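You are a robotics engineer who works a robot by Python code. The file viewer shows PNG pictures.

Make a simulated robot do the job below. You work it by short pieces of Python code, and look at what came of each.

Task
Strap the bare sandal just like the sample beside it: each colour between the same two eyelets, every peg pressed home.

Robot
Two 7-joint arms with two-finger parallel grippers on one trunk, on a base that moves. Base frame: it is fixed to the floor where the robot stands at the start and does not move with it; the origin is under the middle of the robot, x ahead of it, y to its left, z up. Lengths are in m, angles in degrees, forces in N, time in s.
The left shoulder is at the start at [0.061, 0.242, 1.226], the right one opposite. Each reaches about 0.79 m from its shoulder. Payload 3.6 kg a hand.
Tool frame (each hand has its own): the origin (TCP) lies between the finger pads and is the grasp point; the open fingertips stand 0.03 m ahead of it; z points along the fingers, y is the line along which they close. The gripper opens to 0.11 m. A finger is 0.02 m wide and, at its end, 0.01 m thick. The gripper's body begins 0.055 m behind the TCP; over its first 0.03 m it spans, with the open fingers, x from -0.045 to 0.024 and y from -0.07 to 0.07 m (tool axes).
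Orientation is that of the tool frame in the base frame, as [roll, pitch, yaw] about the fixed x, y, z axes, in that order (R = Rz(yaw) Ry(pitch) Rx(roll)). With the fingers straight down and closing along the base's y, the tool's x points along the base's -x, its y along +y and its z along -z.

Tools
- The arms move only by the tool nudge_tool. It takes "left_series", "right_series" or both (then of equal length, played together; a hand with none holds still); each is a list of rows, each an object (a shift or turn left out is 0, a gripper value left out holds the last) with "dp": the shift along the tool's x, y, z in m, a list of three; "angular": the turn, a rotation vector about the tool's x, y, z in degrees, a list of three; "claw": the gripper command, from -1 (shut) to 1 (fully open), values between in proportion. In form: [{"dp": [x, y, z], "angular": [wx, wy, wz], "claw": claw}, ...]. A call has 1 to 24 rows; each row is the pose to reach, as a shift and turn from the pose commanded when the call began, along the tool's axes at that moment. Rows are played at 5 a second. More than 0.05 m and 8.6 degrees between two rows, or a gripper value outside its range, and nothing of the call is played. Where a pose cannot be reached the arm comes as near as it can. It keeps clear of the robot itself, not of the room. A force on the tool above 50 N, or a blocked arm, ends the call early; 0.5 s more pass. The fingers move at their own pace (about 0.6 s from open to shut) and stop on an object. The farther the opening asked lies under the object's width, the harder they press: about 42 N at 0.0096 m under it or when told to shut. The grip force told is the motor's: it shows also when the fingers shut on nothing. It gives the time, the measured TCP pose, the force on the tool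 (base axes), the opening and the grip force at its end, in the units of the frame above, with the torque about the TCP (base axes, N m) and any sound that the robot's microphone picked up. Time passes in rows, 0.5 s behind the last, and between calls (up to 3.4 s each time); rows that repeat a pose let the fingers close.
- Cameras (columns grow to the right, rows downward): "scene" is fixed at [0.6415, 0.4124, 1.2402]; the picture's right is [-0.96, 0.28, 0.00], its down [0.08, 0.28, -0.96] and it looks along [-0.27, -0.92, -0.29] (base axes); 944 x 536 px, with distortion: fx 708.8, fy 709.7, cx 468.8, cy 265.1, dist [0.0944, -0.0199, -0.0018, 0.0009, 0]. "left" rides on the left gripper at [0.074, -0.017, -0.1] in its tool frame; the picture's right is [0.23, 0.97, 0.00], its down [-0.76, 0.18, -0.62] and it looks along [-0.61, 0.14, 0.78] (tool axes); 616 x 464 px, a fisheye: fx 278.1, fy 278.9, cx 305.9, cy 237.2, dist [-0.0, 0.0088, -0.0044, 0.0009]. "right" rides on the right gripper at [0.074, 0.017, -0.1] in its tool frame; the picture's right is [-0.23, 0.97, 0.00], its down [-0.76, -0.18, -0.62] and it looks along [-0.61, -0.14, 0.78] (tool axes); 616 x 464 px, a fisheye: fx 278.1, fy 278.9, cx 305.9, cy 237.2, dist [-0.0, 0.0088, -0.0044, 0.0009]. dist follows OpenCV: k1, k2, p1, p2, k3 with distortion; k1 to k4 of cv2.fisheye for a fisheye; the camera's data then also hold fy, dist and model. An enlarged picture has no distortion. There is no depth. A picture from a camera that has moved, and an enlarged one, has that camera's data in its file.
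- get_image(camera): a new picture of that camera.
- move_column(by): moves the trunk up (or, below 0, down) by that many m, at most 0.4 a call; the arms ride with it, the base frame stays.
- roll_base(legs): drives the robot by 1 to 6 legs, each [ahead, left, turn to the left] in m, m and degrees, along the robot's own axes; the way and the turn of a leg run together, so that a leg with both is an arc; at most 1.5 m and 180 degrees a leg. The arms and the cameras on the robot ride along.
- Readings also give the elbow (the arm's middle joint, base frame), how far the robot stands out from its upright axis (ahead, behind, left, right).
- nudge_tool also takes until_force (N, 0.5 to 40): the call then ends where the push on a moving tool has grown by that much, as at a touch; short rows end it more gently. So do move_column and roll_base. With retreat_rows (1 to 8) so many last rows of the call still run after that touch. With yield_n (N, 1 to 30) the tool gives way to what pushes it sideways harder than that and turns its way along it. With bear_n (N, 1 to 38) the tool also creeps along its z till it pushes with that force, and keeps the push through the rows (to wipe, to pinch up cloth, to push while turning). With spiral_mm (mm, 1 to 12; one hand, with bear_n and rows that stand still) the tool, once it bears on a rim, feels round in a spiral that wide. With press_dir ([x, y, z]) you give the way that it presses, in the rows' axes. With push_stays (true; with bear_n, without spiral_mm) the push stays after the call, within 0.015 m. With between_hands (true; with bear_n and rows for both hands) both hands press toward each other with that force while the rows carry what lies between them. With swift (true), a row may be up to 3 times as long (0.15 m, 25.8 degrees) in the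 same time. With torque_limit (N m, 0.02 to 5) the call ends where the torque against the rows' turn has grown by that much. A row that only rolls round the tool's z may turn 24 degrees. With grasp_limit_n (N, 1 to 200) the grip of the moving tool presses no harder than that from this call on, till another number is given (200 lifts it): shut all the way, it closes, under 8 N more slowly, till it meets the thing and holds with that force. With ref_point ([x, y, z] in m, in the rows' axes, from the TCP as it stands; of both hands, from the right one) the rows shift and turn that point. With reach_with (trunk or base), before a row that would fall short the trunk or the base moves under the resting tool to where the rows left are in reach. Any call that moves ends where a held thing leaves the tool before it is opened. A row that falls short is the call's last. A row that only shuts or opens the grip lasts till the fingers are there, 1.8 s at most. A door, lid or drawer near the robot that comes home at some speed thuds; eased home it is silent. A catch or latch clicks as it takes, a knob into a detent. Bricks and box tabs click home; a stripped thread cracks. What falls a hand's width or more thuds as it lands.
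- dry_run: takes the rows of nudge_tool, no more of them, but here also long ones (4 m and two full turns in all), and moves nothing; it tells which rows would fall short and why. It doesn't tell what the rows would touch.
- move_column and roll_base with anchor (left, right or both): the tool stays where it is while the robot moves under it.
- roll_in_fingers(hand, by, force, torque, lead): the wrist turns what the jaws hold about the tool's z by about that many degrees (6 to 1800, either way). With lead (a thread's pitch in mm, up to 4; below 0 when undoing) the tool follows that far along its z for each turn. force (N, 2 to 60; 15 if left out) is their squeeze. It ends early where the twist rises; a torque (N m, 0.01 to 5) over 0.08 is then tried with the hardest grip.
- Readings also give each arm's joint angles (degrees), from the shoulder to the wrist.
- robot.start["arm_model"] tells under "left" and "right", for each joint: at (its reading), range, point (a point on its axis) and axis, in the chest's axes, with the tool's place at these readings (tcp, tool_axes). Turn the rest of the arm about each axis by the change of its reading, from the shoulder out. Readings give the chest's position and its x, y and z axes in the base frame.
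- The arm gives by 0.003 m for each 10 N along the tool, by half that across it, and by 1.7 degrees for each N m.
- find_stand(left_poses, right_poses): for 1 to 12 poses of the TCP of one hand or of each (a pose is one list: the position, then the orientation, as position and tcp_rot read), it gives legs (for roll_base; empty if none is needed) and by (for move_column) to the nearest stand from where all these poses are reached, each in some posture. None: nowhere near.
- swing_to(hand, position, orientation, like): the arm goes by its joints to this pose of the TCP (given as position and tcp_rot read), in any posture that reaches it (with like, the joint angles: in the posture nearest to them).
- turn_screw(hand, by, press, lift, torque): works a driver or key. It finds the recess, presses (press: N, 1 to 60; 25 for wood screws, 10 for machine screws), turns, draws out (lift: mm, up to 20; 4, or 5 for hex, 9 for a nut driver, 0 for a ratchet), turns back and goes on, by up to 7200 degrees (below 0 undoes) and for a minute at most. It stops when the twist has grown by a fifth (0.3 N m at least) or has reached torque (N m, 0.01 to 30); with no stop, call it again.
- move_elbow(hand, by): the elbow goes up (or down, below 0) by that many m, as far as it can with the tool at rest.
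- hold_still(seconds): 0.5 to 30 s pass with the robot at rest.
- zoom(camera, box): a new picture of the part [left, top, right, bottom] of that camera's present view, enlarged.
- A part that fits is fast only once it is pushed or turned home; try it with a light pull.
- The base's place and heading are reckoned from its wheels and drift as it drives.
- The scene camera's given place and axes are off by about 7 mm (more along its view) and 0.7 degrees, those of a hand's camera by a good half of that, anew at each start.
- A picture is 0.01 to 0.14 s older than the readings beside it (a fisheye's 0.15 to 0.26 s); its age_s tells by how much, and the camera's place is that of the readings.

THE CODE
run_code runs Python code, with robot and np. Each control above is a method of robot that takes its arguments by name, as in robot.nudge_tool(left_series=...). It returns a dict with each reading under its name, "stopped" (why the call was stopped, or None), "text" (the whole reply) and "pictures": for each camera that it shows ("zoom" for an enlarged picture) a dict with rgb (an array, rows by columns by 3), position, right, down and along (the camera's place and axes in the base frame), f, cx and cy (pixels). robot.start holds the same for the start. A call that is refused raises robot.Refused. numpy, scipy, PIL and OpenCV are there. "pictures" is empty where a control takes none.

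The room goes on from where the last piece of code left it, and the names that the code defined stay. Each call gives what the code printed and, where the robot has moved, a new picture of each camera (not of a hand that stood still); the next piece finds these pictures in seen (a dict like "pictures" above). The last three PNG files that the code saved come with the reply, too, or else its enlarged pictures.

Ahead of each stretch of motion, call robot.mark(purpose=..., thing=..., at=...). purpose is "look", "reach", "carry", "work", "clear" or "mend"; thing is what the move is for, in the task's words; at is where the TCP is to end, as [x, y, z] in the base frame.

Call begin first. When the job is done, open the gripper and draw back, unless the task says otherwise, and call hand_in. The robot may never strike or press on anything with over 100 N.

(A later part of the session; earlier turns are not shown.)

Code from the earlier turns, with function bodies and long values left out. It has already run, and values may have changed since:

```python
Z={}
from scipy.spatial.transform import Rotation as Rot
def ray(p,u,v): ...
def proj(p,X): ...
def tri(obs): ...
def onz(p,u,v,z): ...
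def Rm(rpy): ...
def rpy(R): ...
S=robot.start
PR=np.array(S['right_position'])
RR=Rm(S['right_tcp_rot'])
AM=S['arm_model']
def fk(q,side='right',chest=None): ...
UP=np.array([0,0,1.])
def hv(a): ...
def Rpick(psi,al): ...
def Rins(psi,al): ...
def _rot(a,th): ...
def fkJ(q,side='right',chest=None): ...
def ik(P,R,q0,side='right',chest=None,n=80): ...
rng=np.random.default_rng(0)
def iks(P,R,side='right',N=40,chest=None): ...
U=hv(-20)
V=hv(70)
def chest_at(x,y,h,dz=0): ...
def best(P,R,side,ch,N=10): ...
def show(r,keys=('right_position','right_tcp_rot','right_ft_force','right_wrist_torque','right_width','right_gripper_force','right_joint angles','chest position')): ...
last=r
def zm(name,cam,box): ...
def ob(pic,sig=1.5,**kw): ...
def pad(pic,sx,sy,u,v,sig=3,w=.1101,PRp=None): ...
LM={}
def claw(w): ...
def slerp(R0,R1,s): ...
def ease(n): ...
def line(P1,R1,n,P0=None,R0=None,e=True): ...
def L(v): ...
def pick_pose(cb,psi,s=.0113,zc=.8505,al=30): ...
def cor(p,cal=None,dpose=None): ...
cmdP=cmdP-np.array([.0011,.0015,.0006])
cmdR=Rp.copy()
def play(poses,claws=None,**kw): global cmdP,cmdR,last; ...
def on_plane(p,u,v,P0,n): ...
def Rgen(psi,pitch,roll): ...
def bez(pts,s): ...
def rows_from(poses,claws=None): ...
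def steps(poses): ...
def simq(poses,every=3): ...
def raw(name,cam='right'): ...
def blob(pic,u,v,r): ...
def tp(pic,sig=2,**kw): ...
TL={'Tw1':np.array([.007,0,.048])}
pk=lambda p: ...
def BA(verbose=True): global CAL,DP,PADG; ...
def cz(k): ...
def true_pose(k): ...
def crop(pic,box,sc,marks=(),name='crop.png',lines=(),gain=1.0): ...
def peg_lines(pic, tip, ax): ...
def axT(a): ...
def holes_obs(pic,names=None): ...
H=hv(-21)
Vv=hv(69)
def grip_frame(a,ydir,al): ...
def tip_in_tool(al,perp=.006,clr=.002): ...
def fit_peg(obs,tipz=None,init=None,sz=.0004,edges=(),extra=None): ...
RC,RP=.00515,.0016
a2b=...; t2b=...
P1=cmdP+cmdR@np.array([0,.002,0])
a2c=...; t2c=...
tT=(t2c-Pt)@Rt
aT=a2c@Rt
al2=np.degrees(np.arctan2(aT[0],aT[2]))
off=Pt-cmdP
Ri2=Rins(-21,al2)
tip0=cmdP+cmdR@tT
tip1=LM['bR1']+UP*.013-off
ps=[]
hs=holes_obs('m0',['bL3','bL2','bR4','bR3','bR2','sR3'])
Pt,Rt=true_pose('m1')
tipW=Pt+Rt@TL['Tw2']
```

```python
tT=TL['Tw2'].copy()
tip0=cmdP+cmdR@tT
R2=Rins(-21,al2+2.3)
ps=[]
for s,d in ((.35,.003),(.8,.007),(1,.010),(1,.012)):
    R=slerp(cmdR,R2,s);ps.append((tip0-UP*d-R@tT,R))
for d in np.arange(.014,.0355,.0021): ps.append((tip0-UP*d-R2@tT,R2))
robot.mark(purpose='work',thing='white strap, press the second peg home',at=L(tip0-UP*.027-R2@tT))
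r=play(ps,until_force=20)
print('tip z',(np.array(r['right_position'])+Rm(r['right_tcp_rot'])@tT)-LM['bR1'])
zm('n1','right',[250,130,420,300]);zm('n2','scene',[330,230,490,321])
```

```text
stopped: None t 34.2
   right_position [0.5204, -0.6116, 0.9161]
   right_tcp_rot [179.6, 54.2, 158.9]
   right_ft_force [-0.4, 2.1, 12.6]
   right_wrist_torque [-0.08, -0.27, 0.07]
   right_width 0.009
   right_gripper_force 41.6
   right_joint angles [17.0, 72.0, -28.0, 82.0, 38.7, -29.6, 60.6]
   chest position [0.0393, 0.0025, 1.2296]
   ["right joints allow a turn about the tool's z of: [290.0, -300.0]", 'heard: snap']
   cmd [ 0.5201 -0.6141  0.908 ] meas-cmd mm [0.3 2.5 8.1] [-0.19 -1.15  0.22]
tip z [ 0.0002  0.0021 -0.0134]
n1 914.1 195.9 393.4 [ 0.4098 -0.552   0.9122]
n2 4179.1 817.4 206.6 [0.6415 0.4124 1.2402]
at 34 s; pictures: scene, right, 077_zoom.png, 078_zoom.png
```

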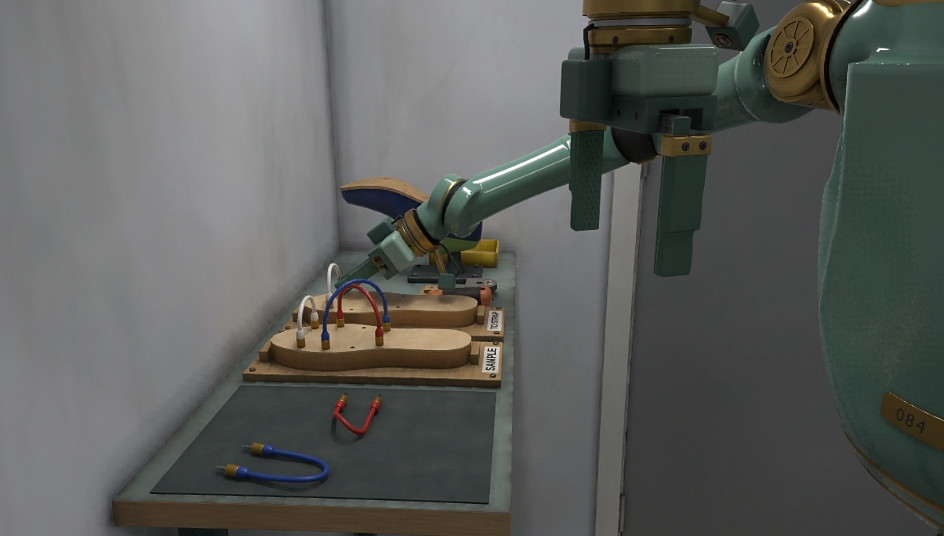

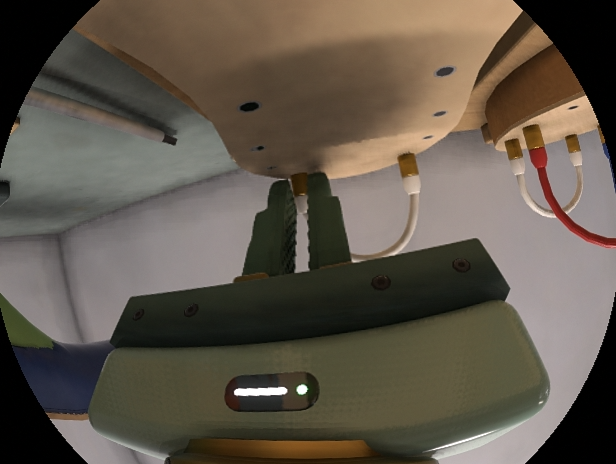

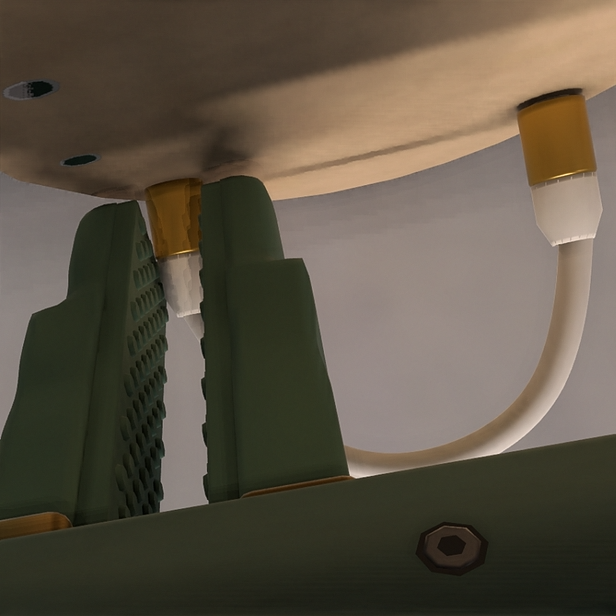

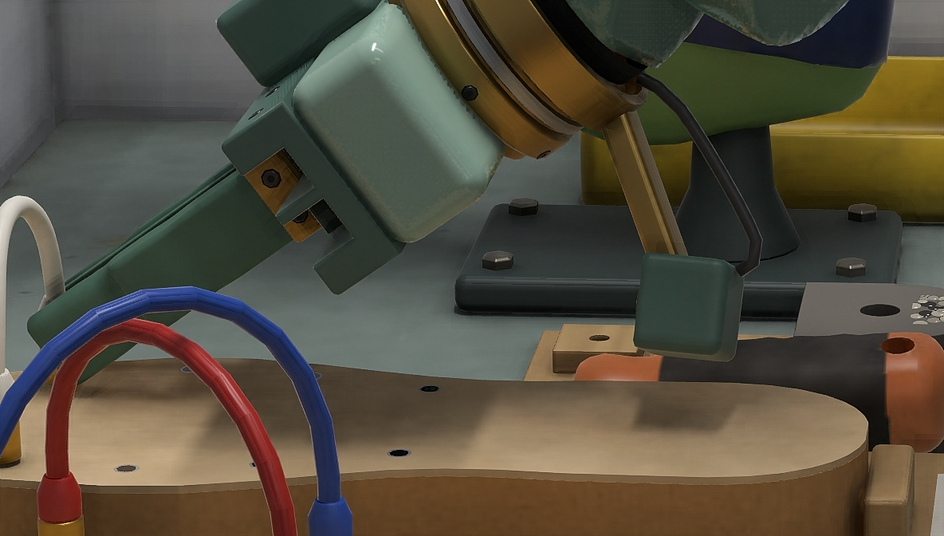

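```python
from scipy.interpolate import PchipInterpolator, CubicSpline
def path(keys,n,e=True):
    # keys: list of (t,P,R); smooth positions, piecewise slerp
    ts=np.array([k[0] for k in keys],float);f=PchipInterpolator(ts,np.array([k[1] for k in keys]));out=[]
    for s in (ease(n) if e else [(i+1)/n for i in range(n)]):
        t=ts[0]+s*(ts[-1]-ts[0]);i=min(np.searchsorted(ts,t,side='right')-1,len(ts)-2)
        out.append((f(t),slerp(keys[i][2],keys[i+1][2],(t-ts[i])/(ts[i+1]-ts[i]))))
    return out
robot.mark(purpose='clear',thing='white strap, second peg',at=L(cmdP+UP*.009))
P0=cmdP.copy()
r=play([(P0+UP*.004,cmdR),(P0+UP*.008,cmdR),(P0+UP*.009,cmdR),(P0+UP*.009,cmdR)],[-1.,-1.,claw(.024),claw(.024)])
R30=Rins(-21,30);t30=tip_in_tool(30,.007,.0025)
off=np.array([.0004,.0012,0])
Pg=LM['bL1']-UP*.0125-R30@t30-off
tipnow=cmdP+cmdR@t30
tg=Pg+R30@t30
Rm1=slerp(cmdR,R30,.3);Rm2=slerp(cmdR,R30,.95)
keys=[(0,cmdP,cmdR),(.27,tipnow-H*.022+UP*.005+Vv*.002-Rm1@t30,Rm1),(.5,(tipnow+tg)/2-H*.028+UP*.007-slerp(cmdR,R30,.65)@t30,slerp(cmdR,R30,.65)),(.73,tg-H*.022+UP*.005-Vv*.002-Rm2@t30,Rm2),(1,Pg,R30)]
ps=path(keys,14);print(steps(ps))
for P,R in ps: 
    A=P+R@[-.01,0,.03]-LM['bL1'];B=P+R@[.01,0,.03]-LM['bL1'];print(round(A@H*1e3),round(A@Vv*1e3),round(B[2]*1e3,1),end=' | ')
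robot.mark(purpose='mend',thing='white strap, first peg not quite home',at=L(Pg))
r=play(ps)
zm('o1','right',[190,130,360,300]);zm('o2','right',[260,150,340,230])
```

```text
stopped: None t 35.2
   right_position [0.5208, -0.6132, 0.9164]
   right_tcp_rot [179.7, 53.1, 158.9]
   right_ft_force [-0.5, -0.3, 0.5]
   right_wrist_torque [0.0, 0.03, -0.01]
   right_width 0.0243
   right_gripper_force 0.0
   right_joint angles [18.2, 72.9, -29.1, 82.2, 41.7, -30.7, 59.2]
   chest position [0.0413, 0.0005, 1.2297]
   ["right joints allow a turn about the tool's z of: [290.0, -290.0]"]
   cmd [ 0.5201 -0.6141  0.917 ] meas-cmd mm [ 0.7  0.9 -0.6] [ 0.15 -0.1   0.14]
(np.float64(0.016705067859595087), np.float64(3.904202449467895))
5 -64 3.4 | 1 -65 4.5 | -4 -65 6.2 | -9 -64 8.1 | -13 -61 9.6 | -16 -48 10.8 | -18 -32 11.1 | -17 -16 10.0 | -13 -4 8.5 | -6 -1 7.3 | 0 0 5.9 | 6 0 4.6 | 9 -1 3.8 | 10 -1 3.5 | stopped: None t 38.5
   right_position [0.553, -0.5595, 0.9228]
   right_tcp_rot [180.0, 29.8, 159.1]
   right_ft_force [-0.3, 0.7, -0.1]
   right_wrist_torque [-0.05, 0.0, 0.03]
   right_width 0.0243
   right_gripper_force 0.2
   right_joint angles [42.7, 61.7, -35.5, 74.6, 74.4, -71.4, 46.0]
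   chest position [0.0413, 0.0003, 1.2297]
   ["right joints allow a turn about the tool's z of: [130.0, -220.0]"]
   cmd [ 0.552  -0.56    0.9224] meas-cmd mm [1.  0.5 0.4] [0.07 0.19 0.1 ]
o1 912.3 426.5 393.4 [ 0.4517 -0.5025  0.9715]
o2 2050.5 353.8 668.9 [ 0.4517 -0.5025  0.9715]
at 38 s; pictures: scene, right, 082_zoom.png, 083_zoom.png
```

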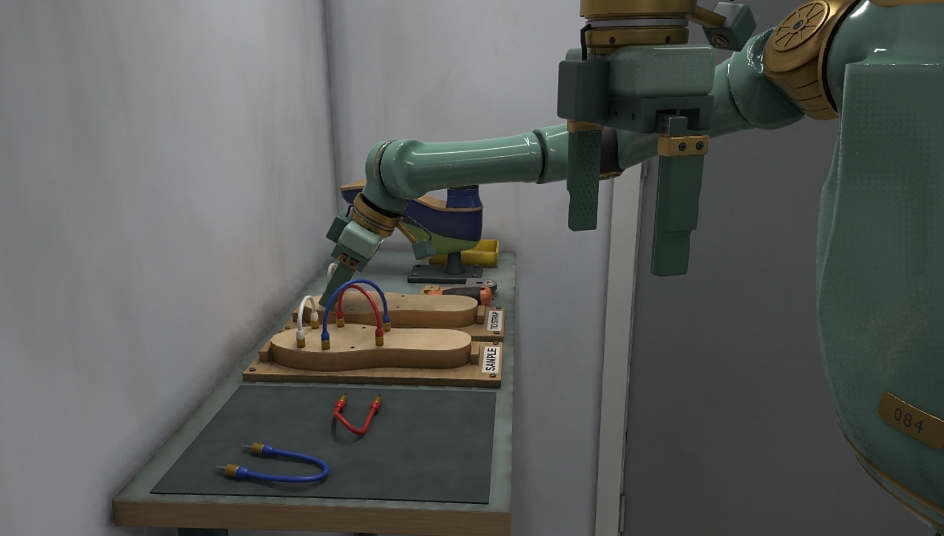

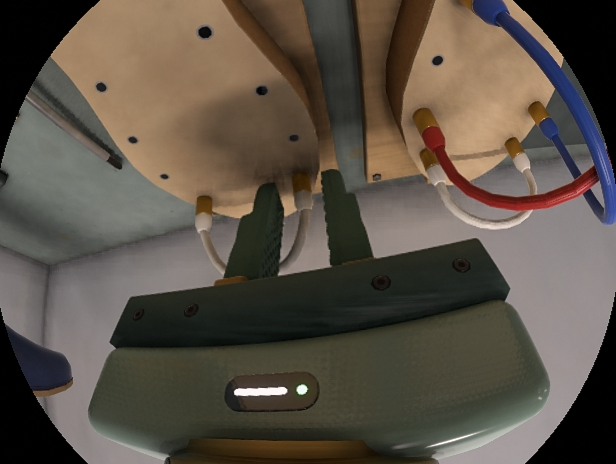

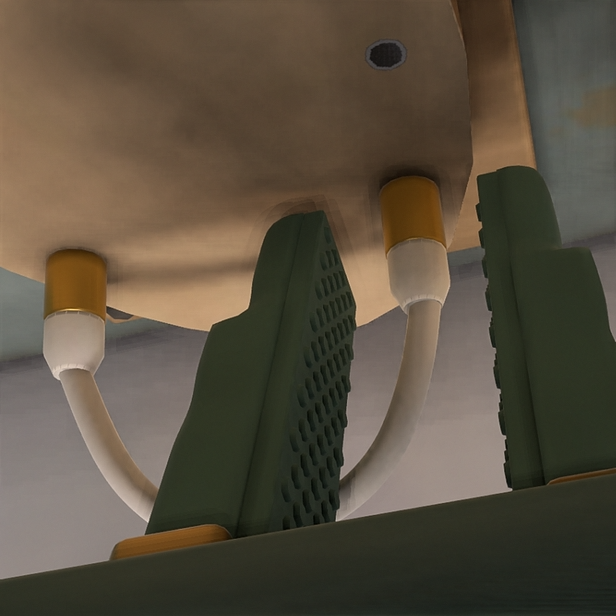

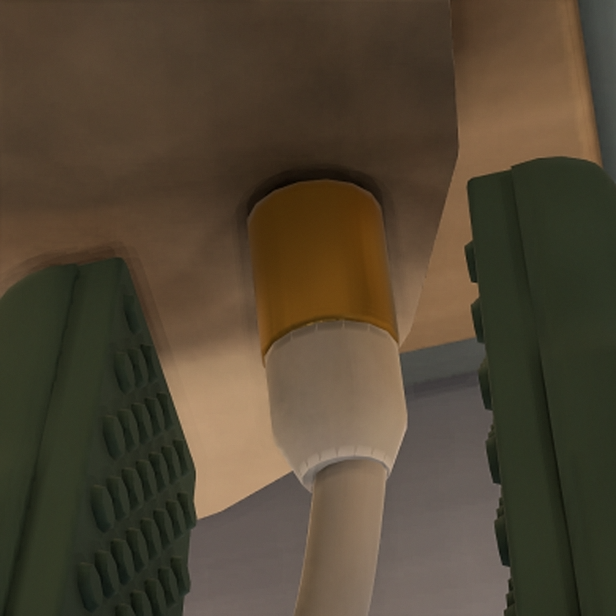

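```python
C=cor(Z['o2']);Pm,Rm_=Z['o2']['P'],Z['o2']['R']
X=onz(C,331,352,LM['bL1'][2]+.013);yy=((X-Pm)@Rm_);print(yy)
P1=cmdP+cmdR@np.array([0,float(np.clip(yy[1],-.002,.002)),0])
robot.mark(purpose='mend',thing='white strap, press the first peg fully home',at=L(P1-UP*.001))
ps=[(P1,cmdR)]*4+[(P1-UP*d,cmdR) for d in (.002,.004,.006,.008,.0095)]
r=play(ps,[-1.]*9)
zm('p2','right',[260,150,340,230])
```

```text
[0.0015 0.0008 0.0243]
stopped: None t 41.0
   right_position [0.5539, -0.5588, 0.9219]
   right_tcp_rot [179.8, 30.8, 159.1]
   right_ft_force [-0.8, -0.1, 16.2]
   right_wrist_torque [-0.06, -0.14, 0.0]
   right_width 0.0088
   right_gripper_force 42.2
   right_joint angles [42.0, 61.6, -35.4, 74.8, 73.2, -69.9, 46.1]
   chest position [0.0393, 0.0013, 1.2282]
   ["right joints allow a turn about the tool's z of: [130.0, -220.0]"]
   cmd [ 0.5523 -0.5593  0.9129] meas-cmd mm [1.6 0.5 9. ] [-0.12 -0.81  0.2 ]
p2 2050.5 353.8 668.9 [ 0.4503 -0.4999  0.9681]
at 41 s; pictures: scene, right, 086_zoom.png
```

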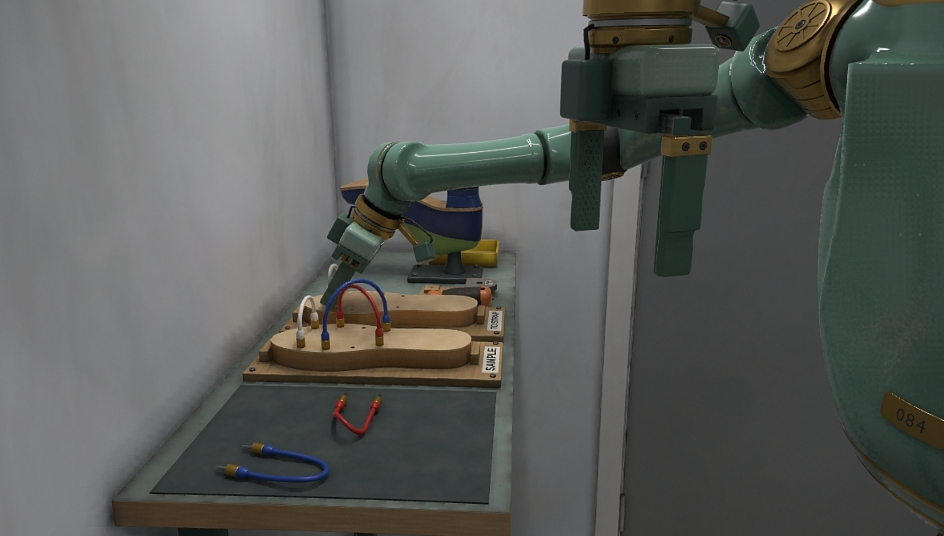

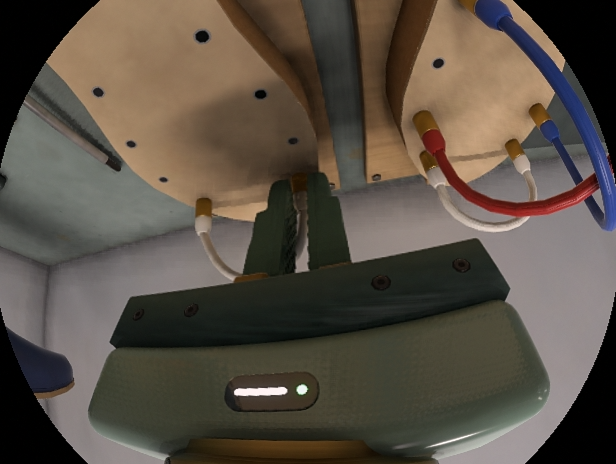

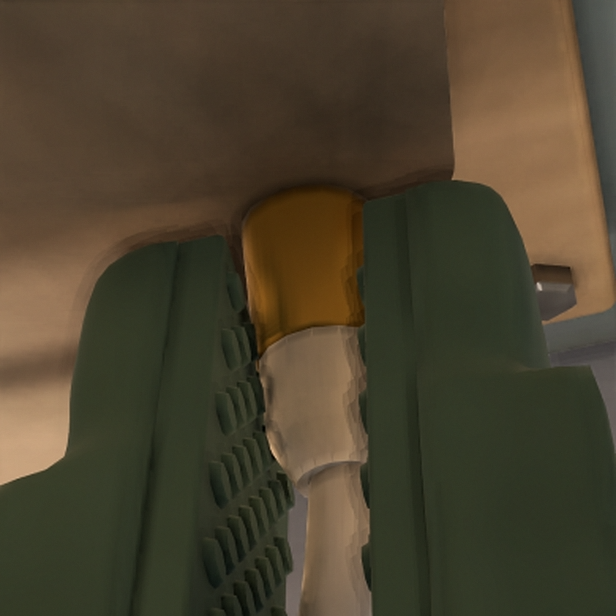

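```python
ZM=.8522
def tb(X): X=np.array(X);return np.array([X@U,X@V,X[2]]).round(4)
r1,ar1=fit_peg([('b3','tip',394,321,1.5),('b3','cb',300,300,2),('b3','ct',226,283,2),('b3','bt',163,267,3),('a5','tip',607,206,2),('a5','cb',509,183,3),('a5','ct',429,163,3),('s2','tip',146,72,2),('s2','ct',113,134,3)],init=np.r_[LM['rt1'],hv(-112)])
r2,ar2=fit_peg([('b3','tip',309,512,1.5),('b3','cb',217,481,2),('b3','ct',142,456,2),('b3','bt',78,435,3),('s2','tip',334,83,2),('s2','ct',306,141,3),('l2','tip',166,332,2),('l2','ct',222,362,2)],init=np.r_[LM['rt2'],hv(-112)])
b1,ab1=fit_peg([('b4','tip',403,269,2),('b4','ct',323,338,3),('s3','tip',218,152,2),('s3','ct',347,177,4),('s3','bt',400,188,4),('a2','tip',226,229,1.5),('a2','ct',191,265,2)],init=np.r_[LM['bt1'],hv(-36)])
b2,ab2=fit_peg([('b4','tip',258,213,2),('b4','ct',180,279,3),('s3','tip',64,271,2),('s3','ct',198,305,4),('s3','bt',252,319,4),('a2','tip',156,197,1.5),('a2','ct',121,232,2)],init=np.r_[LM['bt2'],hv(-36)])
for n,a in (('r1',ar1),('r2',ar2),('b1',ab1),('b2',ab2)): print(n,np.degrees(np.arctan2(a[1],a[0])),np.degrees(np.arcsin(a[2])))
S['pictures']['scene']['cam']='scene';S['pictures']['scene'].update(P=PR,R=RR);Z['sc0']=S['pictures']['scene']
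Z['r0']=dict(S['pictures']['right'],cam='right',P=PR,R=RR)
print('last toe',tb(tri([(cz('sc0'),342,188),(cz('r0'),108,325)])[0]),'heel top',tb(tri([(cz('sc0'),463,181),(cz('r0'),50,247)])[0]))
print('screwdriver end',tb(tri([(cz('sc0'),492,297),(cz('r0'),168,163)])[0]))
for n in ('bL1','bL2','bL4','bR1','bR2','bR4','sL3','sR3','matFL','matFR','matNL'): print(n,tb(LM[n]))
print('wall',tb(onz(cz('a2'),600,152,.85)),tb(onz(cz('b4'),235,47,.85)))
Pr,Rr=pick_pose(r2-ar2*.0135,-112,s=.0125,zc=.853)
print(robot.find_stand(right_poses=[L(Pr)+L(rpy(Rr)),L(Pr+UP*.08)+L(rpy(Rr))])['text'])
```

```text
tip [ 0.5701 -0.3531  0.8579] axis [-0.3827 -0.9225  0.051 ] res [-0.  -0.2  1.4  0.   0.4 -0.1 -0.7  0.3 -1.   0.5  0.1  0.1 -0.5 -0.  -0.5 -0.3 -0.2  0.2  0. ]
tip [ 0.5329 -0.3382  0.8571] axis [-0.3779 -0.9258 -0.007 ] res [ 0.1  0.4  0.7  0.4  0.1  0.  -0.7 -0.5 -0.5 -0.3  0.  -0.5  0.5  0.1  1.8  0.3  0. ]
tip [ 0.6844 -0.2718  0.857 ] axis [ 0.8054 -0.5926 -0.0161] res [-0.2  0.2 -0.   0.8 -0.1 -0.2 -0.6 -0.3  0.  -0.4  0.1 -0.1 -0.4 -0.1  0. ]
tip [ 0.7081 -0.2393  0.8578] axis [ 0.7961 -0.6051  0.013 ] res [-0.1 -0.3  0.   0.6  0.3  0.2 -0.7 -0.3  0.1 -0.2  0.2 -0.1 -0.2 -0.1  0. ]
r1 -112.5295616347151 2.9230898050442717
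r2 -112.2040769989862 -0.40116208626340677
b1 -36.34464077006611 -0.9241313449818654
b2 -37.238700084038975 0.7463495651413575
last toe [ 0.7564 -0.5925  1.0104] heel top [ 0.5484 -0.6033  1.0242]
screwdriver end [ 0.4938 -0.4541  0.8668]
bL1 [ 0.7236 -0.3364  0.8879]
bL2 [ 0.6917 -0.3321  0.8879]
bL4 [ 0.6273 -0.3463  0.8879]
bR1 [ 0.723  -0.3982  0.888 ]
bR2 [ 0.6907 -0.4061  0.8879]
bR4 [ 0.6266 -0.3938  0.8879]
sL3 [ 0.6614 -0.1996  0.888 ]
sR3 [ 0.6605 -0.2649  0.8879]
matFL [0.7947 0.0507 0.8512]
matFR [ 0.7909 -0.1639  0.8519]
matNL [0.4843 0.0547 0.8514]
wall [ 0.8209 -0.1537  0.85  ] [0.8221 0.0588 0.85  ]
legs: [[0.075, 0.0, 0.0]]
by: -0.1
at 41 s; pictures: scene
```

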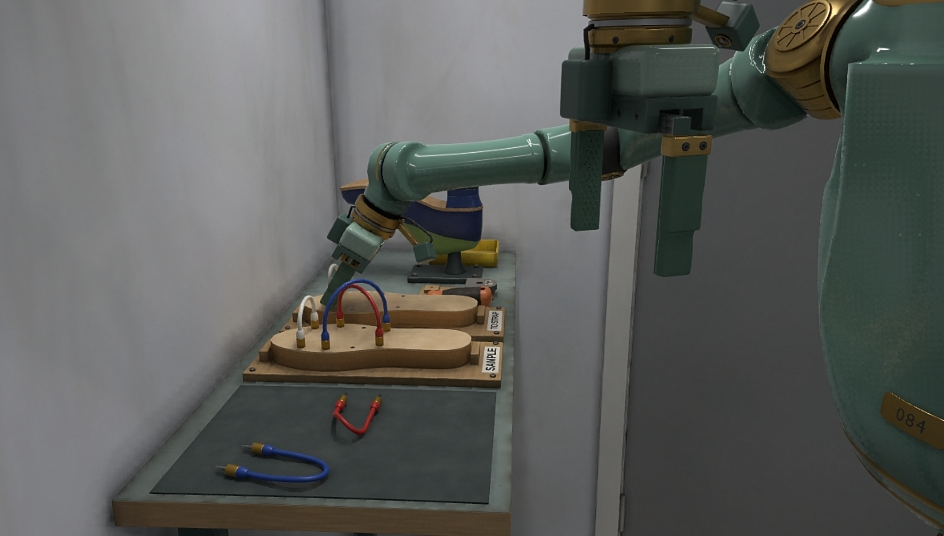

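```python
seedq=[60,10,-80,50,60,-120,0]
def margin(q): 
    lim=np.array(AM['right']['range']);return min((q-lim[:,0]).min(),(lim[:,1]-q).min())
def bestneg(P,R,ch,N=14):
    lim=np.array(AM['right']['range']);out=[]
    for i in range(N):
        q0=np.array([rng.uniform(20,100),rng.uniform(0,70),rng.uniform(-120,0),rng.uniform(30,110),rng.uniform(0,110),rng.uniform(-130,-30),rng.uniform(-100,100)])
        q,e,pts=ik(P,R,q0,chest=ch)
        if e<1e-3 and q[5]<0: out.append((margin(q),q,pts))
    return max(out,key=lambda o:o[0]) if out else None
for dx,dy,h in ((0,0,0),(.08,0,0),(.12,0,0),(.12,.04,0),(.15,0,0),(.12,0,-10)):
    ch=chest_at(dx,dy,h)
    for a_ in (30,35,42):
        for nm,t_,ax_ in (('r2',r2,ar2),):
            P,R=pick_pose(t_-ax_*.0135,-112,s=.0125,zc=.853,al=a_);o=bestneg(P,R,ch)
            print(dx,dy,h,a_,nm,None if o is None else (round(o[0]),o[1].round(0),o[2][3].round(2)))
```

```text
0 0 0 30 r2 None
0 0 0 35 r2 (9, array([  68.,   -6.,  -24.,   11.,   22., -132.,   -7.]), array([ 0.34, -0.2 ,  1.1 ]))
0 0 0 42 r2 (33, array([  80.,   10., -109.,   37.,  115., -129.,   10.]), array([ 0.36, -0.27,  1.13]))
0.08 0 0 30 r2 (21, array([  84.,   15., -123.,   62.,  135., -143.,   40.]), array([ 0.44, -0.3 ,  1.14]))
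0.08 0 0 35 r2 (10, array([  37.,  -13.,    2.,   67.,   -3., -153.,  -17.]), array([ 0.32, -0.17,  0.98]))
0.08 0 0 42 r2 (28, array([  84.,   25., -113.,   74.,  125., -136.,   37.]), array([ 0.43, -0.35,  1.15]))
0.12 0 0 30 r2 (19, array([  85.,   19., -123.,   75.,  138., -145.,   51.]), array([ 0.47, -0.32,  1.15]))
0.12 0 0 35 r2 (24, array([  87.,   22., -123.,   80.,  133., -138.,   47.]), array([ 0.47, -0.34,  1.16]))
0.12 0 0 42 r2 (26, array([  85.,   29., -114.,   86.,  128., -138.,   46.]), array([ 0.46, -0.37,  1.16]))
0.12 0.04 0 30 r2 (22, array([  87.,   24., -125.,   78.,  132., -140.,   45.]), array([ 0.47, -0.31,  1.16]))
0.12 0.04 0 35 r2 (20, array([  90.,   27., -127.,   82.,  128., -131.,   40.]), array([ 0.47, -0.32,  1.17]))
0.12 0.04 0 42 r2 (26, array([  84.,   35., -112.,   87.,  123., -138.,   42.]), array([ 0.44, -0.36,  1.15]))
0.15 0 0 30 r2 (21, array([  87.,   21., -126.,   84.,  139., -143.,   56.]), array([ 0.5 , -0.33,  1.16]))
0.15 0 0 35 r2 (24, array([  87.,   25., -123.,   88.,  134., -139.,   53.]), array([ 0.5 , -0.35,  1.16]))
0.15 0 0 42 r2 (16, array([  80.,   34., -108.,   94.,  132., -148.,   58.]), array([ 0.47, -0.39,  1.14]))
0.12 0 -10 30 r2 (21, array([  85.,    3., -126.,   60.,  135., -142.,   39.]), array([ 0.44, -0.29,  1.14]))
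0.12 0 -10 35 r2 (23, array([  85.,    8., -120.,   66.,  131., -141.,   39.]), array([ 0.43, -0.32,  1.15]))
0.12 0 -10 42 r2 (28, array([  87.,   12., -119.,   72.,  126., -132.,   35.]), array([ 0.43, -0.34,  1.16]))
at 41 s; pictures: none, as the robot has not moved
```

```python
alr=39
Pr,Rr=pick_pose(r2-ar2*.0135,-112.2,s=.02*np.sin(np.radians(alr))+.0018,zc=.8530,al=alr)
print(Pr,rpy(Rr))
o=bestneg(Pr,Rr,None,30);print(o[0],o[1].round(0),o[2][3],o[2][5])
Prpre=Pr+UP*.075-U*.005
qpre,e,pts=ik(Prpre,Rr,o[1]);print(qpre.round(0),e,pts[3],pts[5])
Pup=cmdP+UP*.105-H*.045+Vv*.01
qa,e,_=ik(Pup,cmdR,last['right_joint angles']);print(qa.round(0))
for s in np.linspace(0,1,11):
    P,R,pts,_=fkJ(qa+(qpre-qa)*s);print(round(s,1),'tip',tb(P+R[:,2]*.03),'cam',tb(P+R@[.09,.017,-.1]),'b',tb(P+R@[0,.07,-.055]),tb(P+R@[0,-.07,-.055]),'wr',pts[5].round(2))
print(robot.find_stand(right_poses=[L(Pr)+L(rpy(Rr)),L(Prpre)+L(rpy(Rr))])['text'])
```

```text
[ 0.5498 -0.2966  0.8797] [-180.   -51.  -112.2]
26.81518267842982 [  78.    5. -107.   29.  112. -132.    8.] [ 0.3549 -0.2432  1.1181] [ 0.6054 -0.1599  0.9993]
[  88.   15. -108.   51.  132. -150.   29.] 6.0449166571165935e-05 [ 0.365  -0.2941  1.1727] [ 0.6008 -0.1582  1.0743]
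[ 43.  74. -33.  95.  85. -84.  61.]
0.0 tip [ 0.6804 -0.3261  0.9919] cam [ 0.5378 -0.3066  1.0595] b [ 0.6391 -0.2554  1.0655] [ 0.6367 -0.3954  1.0655] wr [ 0.43 -0.5   1.18]
0.1 tip [ 0.6627 -0.2965  0.9392] cam [ 0.5326 -0.2878  1.0302] b [ 0.6281 -0.2273  1.0175] [ 0.6392 -0.3668  1.0206] wr [ 0.45 -0.48  1.15]
0.2 tip [ 0.6424 -0.2632  0.8979] cam [ 0.5282 -0.2659  1.0085] b [ 0.612  -0.195   0.9788] [ 0.6411 -0.3318  0.984 ] wr [ 0.47 -0.45  1.11]
0.3 tip [ 0.6217 -0.2305  0.8683] cam [ 0.5259 -0.2427  0.9946] b [ 0.5931 -0.1625  0.95  ] [ 0.6428 -0.2932  0.9562] wr [ 0.5  -0.42  1.09]
0.4 tip [ 0.603  -0.2013  0.8496] cam [ 0.5266 -0.2194  0.9879] b [ 0.5736 -0.133   0.9308] [ 0.6448 -0.2534  0.9371] wr [ 0.52 -0.38  1.07]
0.5 tip [ 0.5883 -0.1772  0.841 ] cam [ 0.5311 -0.1964  0.9881] b [ 0.556  -0.1083  0.9206] [ 0.6475 -0.2141  0.9262] wr [ 0.54 -0.34  1.05]
0.6 tip [ 0.5797 -0.1587  0.8418] cam [ 0.5395 -0.1733  0.9949] b [ 0.5424 -0.0891  0.9185] [ 0.6515 -0.1767  0.9233] wr [ 0.56 -0.3   1.05]
0.7 tip [ 0.5781 -0.1448  0.8515] cam [ 0.5513 -0.1496  1.0082] b [ 0.5343 -0.0747  0.9243] [ 0.6572 -0.1417  0.928 ] wr [ 0.57 -0.26  1.04]
0.8 tip [ 0.5837 -0.134   0.8702] cam [ 0.5658 -0.1248  1.0279] b [ 0.5324 -0.0639  0.9379] [ 0.6648 -0.1093  0.9404] wr [ 0.58 -0.22  1.05]
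0.9 tip [ 0.5957 -0.1244  0.8982] cam [ 0.5816 -0.098   1.0543] b [ 0.5364 -0.0547  0.9594] [ 0.6742 -0.0792  0.9607] wr [ 0.59 -0.19  1.06]
1.0 tip [ 0.6122 -0.114   0.9358] cam [ 0.5969 -0.069   1.0875] b [ 0.5448 -0.0453  0.9893] [ 0.6847 -0.0507  0.9893] wr [ 0.6  -0.16  1.07]
legs: []
by: -0.2
at 41 s; pictures: scene
```

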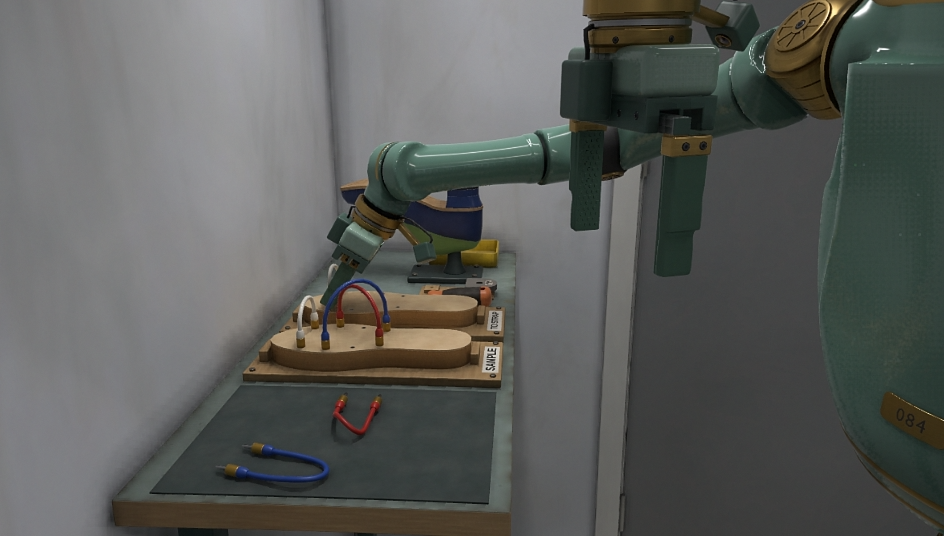

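```python
print(np.degrees(Rot.from_matrix(cmdR.T@Rr).magnitude()))
Pw=cmdP+UP*.0095
keys=[(0,Pw,cmdR),(.14,Pw-H*.022+UP*.022,cmdR),(.38,Pw-H*.06+UP*.095+Vv*.03,slerp(cmdR,Rr,.18)),(.7,np.array([.515,-.40,1.025]),slerp(cmdR,Rr,.65)),(1,Prpre,Rr)]
ps=path(keys,20)
simq(ps+[(Pr,Rr)],2)
for P,R in ps[::2]: print('tip',tb(P+R[:,2]*.03),'cam',tb(P+R@[.09,.017,-.1]),'b',tb(P+R@[0,.07,-.055]),tb(P+R@[0,-.07,-.055]))
print(robot.dry_run(right_series=rows_from(ps+[(Pr+UP*.03,Rr),(Pr-UP*.002,Rr)]))['text'])
```

```text
114.18432619703484
0 [ 43.  62. -35.  74.  74. -71.  46.] 0.0001 el [ 0.17 -0.51  1.11] wr [ 0.46 -0.53  1.09]
2 [ 41.  64. -35.  77.  75. -72.  48.] 0.0002 el [ 0.17 -0.51  1.11] wr [ 0.45 -0.52  1.09]
4 [ 40.  67. -35.  83.  77. -74.  51.] 0.0 el [ 0.15 -0.52  1.13] wr [ 0.44 -0.52  1.11]
6 [ 46.  69. -36.  89.  87. -91.  52.] 0.0 el [ 0.16 -0.53  1.15] wr [ 0.45 -0.5   1.16]
8 [  57.   65.  -41.   90.   97. -115.   53.] 0.0 el [ 0.19 -0.51  1.15] wr [ 0.47 -0.46  1.2 ]
10 [  69.   54.  -53.   86.  113. -144.   58.] 0.0001 el [ 0.25 -0.48  1.15] wr [ 0.52 -0.38  1.2 ]
12 [  83.   44.  -75.   79.  135. -163.   64.] 0.0 el [ 0.3  -0.44  1.18] wr [ 0.55 -0.3   1.19]
14 [  88.   33.  -90.   70.  139. -164.   57.] 0.0 el [ 0.33 -0.39  1.19] wr [ 0.58 -0.24  1.15]
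16 [  86.   23.  -95.   59.  137. -164.   47.] 0.0 el [ 0.35 -0.33  1.17] wr [ 0.59 -0.19  1.1 ]
18 [  83.   16.  -95.   51.  132. -164.   39.] 0.0 el [ 0.36 -0.3   1.15] wr [ 0.6  -0.16  1.08]
20 [  70.    4.  -74.   26.   85. -140.    8.] 0.0002 el [ 0.34 -0.24  1.1 ] wr [ 0.61 -0.16  1.  ]
tip [ 0.7243 -0.3372  0.8971] cam [ 0.5817 -0.3177  0.9647] b [ 0.683  -0.2664  0.9707] [ 0.6806 -0.4064  0.9707]
tip [ 0.7165 -0.3381  0.9033] cam [ 0.5739 -0.3186  0.9709] b [ 0.6752 -0.2674  0.9769] [ 0.6728 -0.4074  0.9769]
tip [ 0.7022 -0.3363  0.9197] cam [ 0.5598 -0.3174  0.988 ] b [ 0.6609 -0.2655  0.9932] [ 0.6593 -0.4055  0.9939]
tip [ 0.6774 -0.3259  0.9632] cam [ 0.5413 -0.3161  1.0449] b [ 0.6351 -0.2528  1.0339] [ 0.651  -0.3912  1.0479]
tip [ 0.6554 -0.2993  0.9906] cam [ 0.533  -0.299   1.0921] b [ 0.6107 -0.2237  1.057 ] [ 0.6543 -0.3535  1.0865]
tip [ 0.6346 -0.2531  0.9954] cam [ 0.5428 -0.2557  1.1253] b [ 0.5839 -0.1759  1.0554] [ 0.6708 -0.2777  1.0965]
tip [ 0.6181 -0.2057  0.9983] cam [ 0.5587 -0.1973  1.1456] b [ 0.5606 -0.13    1.0539] [ 0.6792 -0.1954  1.0893]
tip [ 0.6121 -0.1646  0.9794] cam [ 0.5747 -0.1417  1.1323] b [ 0.5497 -0.0916  1.0333] [ 0.6828 -0.1288  1.0558]
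tip [ 0.6115 -0.1332  0.9534] cam [ 0.5887 -0.0969  1.1065] b [ 0.5459 -0.0627  1.0068] [ 0.6846 -0.0796  1.016 ]
tip [ 0.6121 -0.1162  0.9378] cam [ 0.596  -0.0722  1.0898] b [ 0.5449 -0.0473  0.9913] [ 0.6847 -0.0539  0.9924]
every row is in reach
at 41 s; pictures: scene
```

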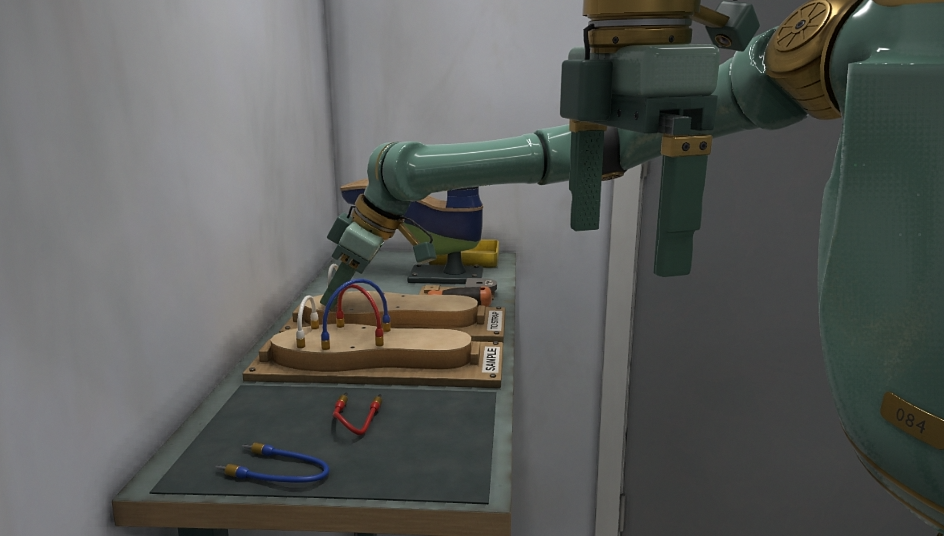

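```python
def W(u,v,z): return U*u+V*v+UP*z
FT=np.array([0,0,.03])
def tpath(keys,n,ref,e=True):
    return [(P-R@ref,R) for P,R in path(keys,n,e)]
Pw=cmdP+UP*.0100
t0_=Pw+cmdR@FT;t1_=Pr+UP*.022+Rr@FT
keys=[(0,t0_,cmdR),(.12,t0_-H*.03+UP*.014,slerp(cmdR,Rr,.02)),(.36,W(.615,-.315,.945),slerp(cmdR,Rr,.25)),(.6,W(.572,-.225,.945),slerp(cmdR,Rr,.62)),(.82,W(.596,-.138,.918),slerp(cmdR,Rr,.93)),(1,t1_,Rr)]
ps=tpath(keys,24,FT)
simq(ps+[(Pr,Rr)],2);print(steps([(Pw,cmdR)]+ps))
for P,R in ps[::2]: print('tip',tb(P+R[:,2]*.03),'cam',tb(P+R@[.09,.017,-.1]),'b',tb(P+R@[0,.07,-.055]),tb(P+R@[0,-.07,-.055]))
print(robot.dry_run(right_series=rows_from(ps[1:]+[(Pr-UP*.002,Rr)]))['text'])
```

```text
0 [ 43.  62. -35.  74.  74. -71.  46.] 0.0001 el [ 0.17 -0.51  1.11] wr [ 0.46 -0.52  1.09]
2 [ 42.  63. -35.  77.  75. -72.  47.] 0.0001 el [ 0.17 -0.51  1.11] wr [ 0.46 -0.52  1.09]
4 [ 40.  67. -35.  82.  76. -73.  50.] 0.0 el [ 0.15 -0.52  1.12] wr [ 0.44 -0.52  1.1 ]
6 [ 40.  71. -36.  89.  82. -82.  50.] 0.0 el [ 0.14 -0.53  1.14] wr [ 0.43 -0.5   1.12]
8 [ 42.  74. -39.  98.  90. -96.  51.] 0.0 el [ 0.14 -0.53  1.16] wr [ 0.42 -0.48  1.15]
10 [  51.   66.  -44.   99.   99. -120.   54.] 0.0001 el [ 0.18 -0.52  1.14] wr [ 0.45 -0.42  1.16]
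12 [  64.   55.  -59.   96.  117. -148.   65.] 0.0001 el [ 0.23 -0.48  1.13] wr [ 0.48 -0.34  1.15]
14 [  76.   42.  -78.   85.  134. -163.   69.] 0.0001 el [ 0.3  -0.43  1.14] wr [ 0.53 -0.26  1.12]
16 [  80.   26.  -89.   65.  133. -164.   52.] 0.0 el [ 0.34 -0.35  1.14] wr [ 0.57 -0.19  1.08]
18 [  76.   18.  -85.   52.  123. -164.   42.] 0.0002 el [ 0.35 -0.31  1.12] wr [ 0.59 -0.17  1.05]
20 [  72.   12.  -75.   42.  107. -161.   30.] 0.0002 el [ 0.34 -0.28  1.1 ] wr [ 0.6  -0.16  1.03]
22 [  71.    9.  -73.   36.   96. -154.   20.] 0.0001 el [ 0.34 -0.26  1.1 ] wr [ 0.61 -0.16  1.02]
24 [  71.    4.  -75.   26.   85. -140.    8.] 0.0001 el [ 0.34 -0.24  1.1 ] wr [ 0.61 -0.16  1.  ]
(np.float64(0.031947415935123194), np.float64(11.488534926235754))
tip [ 0.7243 -0.337   0.8974] cam [ 0.5817 -0.3176  0.9651] b [ 0.683  -0.2663  0.971 ] [ 0.6807 -0.4062  0.9711]
tip [ 0.7165 -0.3374  0.9011] cam [ 0.5742 -0.3186  0.9696] b [ 0.6752 -0.2665  0.9746] [ 0.6739 -0.4065  0.9755]
tip [ 0.6999 -0.3368  0.9089] cam [ 0.5582 -0.3191  0.9788] b [ 0.6585 -0.2656  0.982 ] [ 0.6591 -0.4056  0.9845]
tip [ 0.6691 -0.3342  0.9234] cam [ 0.5324 -0.3238  1.0041] b [ 0.6269 -0.2613  0.9943] [ 0.6414 -0.3999  1.0074]
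tip [ 0.627  -0.3245  0.9421] cam [ 0.5002 -0.322   1.038 ] b [ 0.5831 -0.2495  1.0097] [ 0.6187 -0.3825  1.0353]
tip [ 0.6015 -0.2917  0.945 ] cam [ 0.4946 -0.295   1.0627] b [ 0.5538 -0.2149  1.0078] [ 0.6214 -0.3314  1.0458]
tip [ 0.577  -0.2379  0.945 ] cam [ 0.4997 -0.2372  1.084 ] b [ 0.5232 -0.1611  1.0028] [ 0.6259 -0.2473  1.0432]
tip [ 0.5741 -0.1858  0.9383] cam [ 0.525  -0.1715  1.0888] b [ 0.5144 -0.1112  0.993 ] [ 0.6405 -0.1638  1.0233]
tip [ 0.5938 -0.1414  0.9204] cam [ 0.5672 -0.1089  1.0738] b [ 0.529  -0.0703  0.9739] [ 0.6666 -0.0925  0.9869]
tip [ 0.6055 -0.1246  0.9047] cam [ 0.5855 -0.0852  1.0575] b [ 0.5392 -0.0548  0.9581] [ 0.6785 -0.0674  0.964 ]
tip [ 0.6129 -0.1165  0.8913] cam [ 0.596  -0.0736  1.0435] b [ 0.5459 -0.0474  0.9447] [ 0.6857 -0.0554  0.9469]
tip [ 0.6167 -0.1142  0.8837] cam [ 0.6013 -0.0694  1.0356] b [ 0.5494 -0.0454  0.9372] [ 0.6893 -0.0511  0.9375]
every row is in reach
at 41 s; pictures: scene
```

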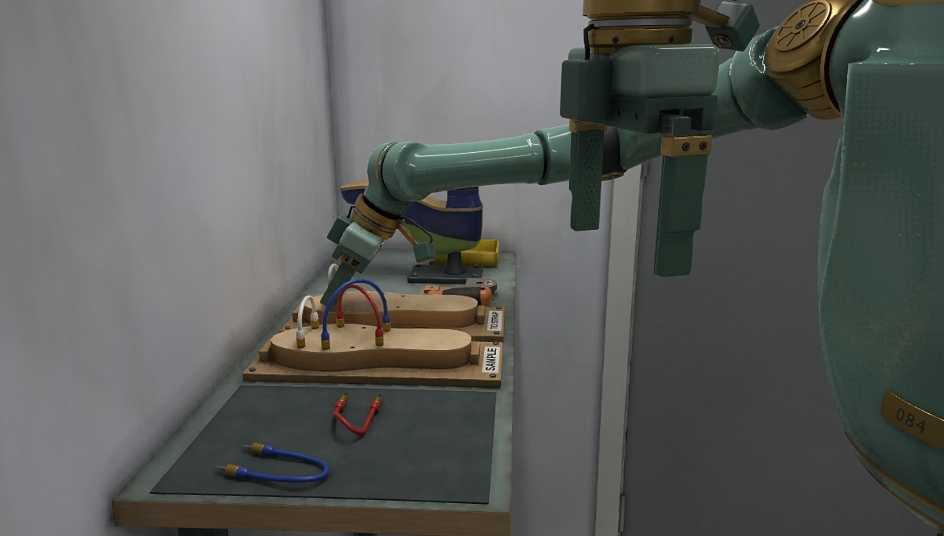

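```python
robot.mark(purpose='clear',thing='white strap',at=L(Pw))
P0=cmdP.copy()
r=play([(P0+UP*.0045,cmdR),(P0+UP*.0085,cmdR),(P0+UP*.009,cmdR),(Pw,cmdR)],[-1.,-1.,claw(.024),claw(.024)])
robot.mark(purpose='reach',thing='red strap, first peg',at=L(Pr))
r=play(ps,swift=True)
zm('q1','right',[250,130,400,280]);zm('q2','scene',[290,350,450,441]);zm('q3','scene',[280,240,440,331])
```

```text
stopped: None t 42.3
   right_position [0.5528, -0.5588, 0.9231]
   right_tcp_rot [179.9, 29.9, 158.8]
   right_ft_force [-0.6, -0.7, -0.5]
   right_wrist_torque [0.01, -0.01, -0.05]
   right_width 0.0238
   right_gripper_force 0.1
   right_joint angles [42.5, 61.8, -35.4, 74.9, 74.1, -71.4, 46.3]
   chest position [0.0394, -0.0004, 1.229]
   ["right joints allow a turn about the tool's z of: [130.0, -220.0]"]
   cmd [ 0.5523 -0.5593  0.9229] meas-cmd mm [0.5 0.5 0.2] [ 0.12  0.06 -0.15]
stopped: None t 47.4
   right_position [0.5503, -0.298, 0.9006]
   right_tcp_rot [179.5, -50.9, -111.8]
   right_ft_force [-0.1, 0.7, 0.0]
   right_wrist_torque [0.01, 0.03, 0.01]
   right_width 0.0238
   right_gripper_force 0.2
   right_joint angles [77.9, 9.0, -97.6, 35.4, 110.8, -141.1, 15.3]
   chest position [0.0402, -0.0012, 1.2312]
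   ["right joints allow a turn about the tool's z of: [160.0, -190.0]"]
   cmd [ 0.5498 -0.2966  0.9017] meas-cmd mm [ 0.5 -1.4 -1.1] [0.21 0.25 0.01]
q1 1052.0 225.5 444.9 [ 0.5469 -0.261   1.0201]
q2 4193.9 1053.3 -499.0 [0.6415 0.4124 1.2402]
q3 4179.1 1110.3 147.7 [0.6415 0.4124 1.2402]
at 47 s; pictures: scene, right, 098_zoom.png, 099_zoom.png, 100_zoom.png
```

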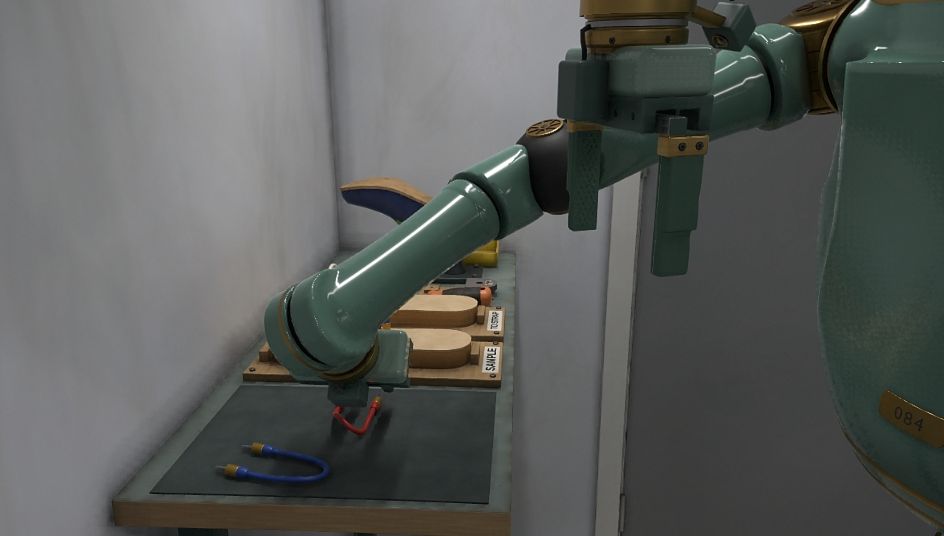

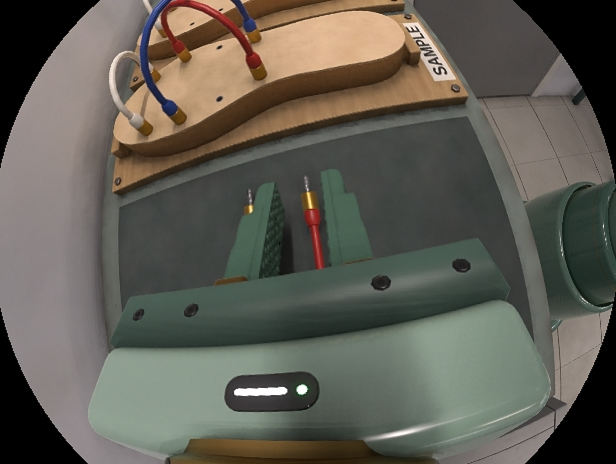

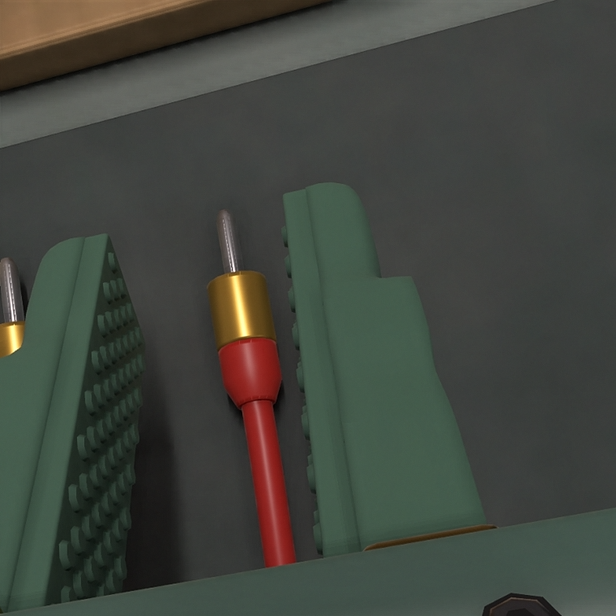

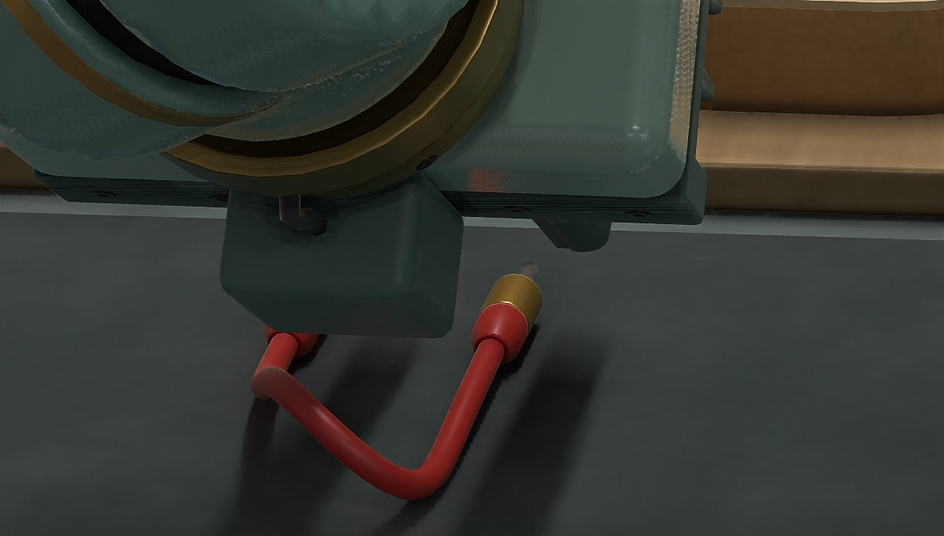

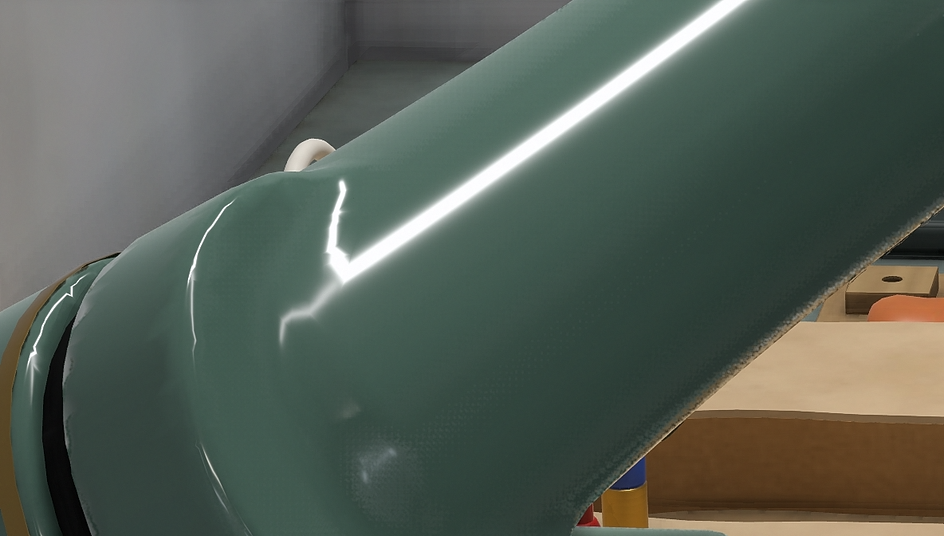

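```python
raw('q0')
hs=holes_obs('q0',['sL3','sR3']);print(hs);ob('q0',.5,**hs)
ob('q0',.7,boltSL=(456.5,88.5),boltStoeL=(118.5,181.5))
ob('q1',1.5,rt2=(224,210),rt1=(5,258))
BA(False)
Pt,Rt=true_pose('q1');print('true-cmd',Pt-cmdP,np.degrees(Rot.from_matrix(Rt@cmdR.T).as_rotvec()))
Q=cz('q1');X=np.array([onz(Q,u,v,.8572) for u,v in [(224,209),(236,283),(247,348),(258,403)]])
A=Pt+Rt@[-.01,0,.03];d=hv(-112.2);l=hv(-22.2)
print(X,np.stack([(X-A)@d,(X-A)@l,(X-A)[:,2]],1),'want cb',.02*np.sin(np.radians(alr))+.0018)
```

```text
{}
scene [-7.8 -1.4  0.7] [0.15 0.29 0.26]
right [ 2.1  4.4 -5.8] [0.13 0.02 0.39]
left [-3.9 -0.4 -6.3] [ 0.14 -0.11  0.2 ]
pad [0.0098 0.0008 0.0294] cost 61.70753401723769 401
  big ('c2', 'pad', -1, 1, 3) [10.1761  1.6315]
true-cmd [ 0.0005 -0.001  -0.0008] [ 0.1779  0.2085 -0.0523]
[[ 0.5326 -0.3387  0.8572]
 [ 0.5378 -0.3258  0.8572]
 [ 0.5423 -0.3148  0.8572]
 [ 0.5457 -0.3056  0.8572]] [[ 0.0277 -0.0008 -0.0169]
 [ 0.0138 -0.0007 -0.0169]
 [ 0.002  -0.0008 -0.0169]
 [-0.0079 -0.0011 -0.0169]] want cb 0.014386407820996748
at 47 s; pictures: none, as the robot has not moved
```

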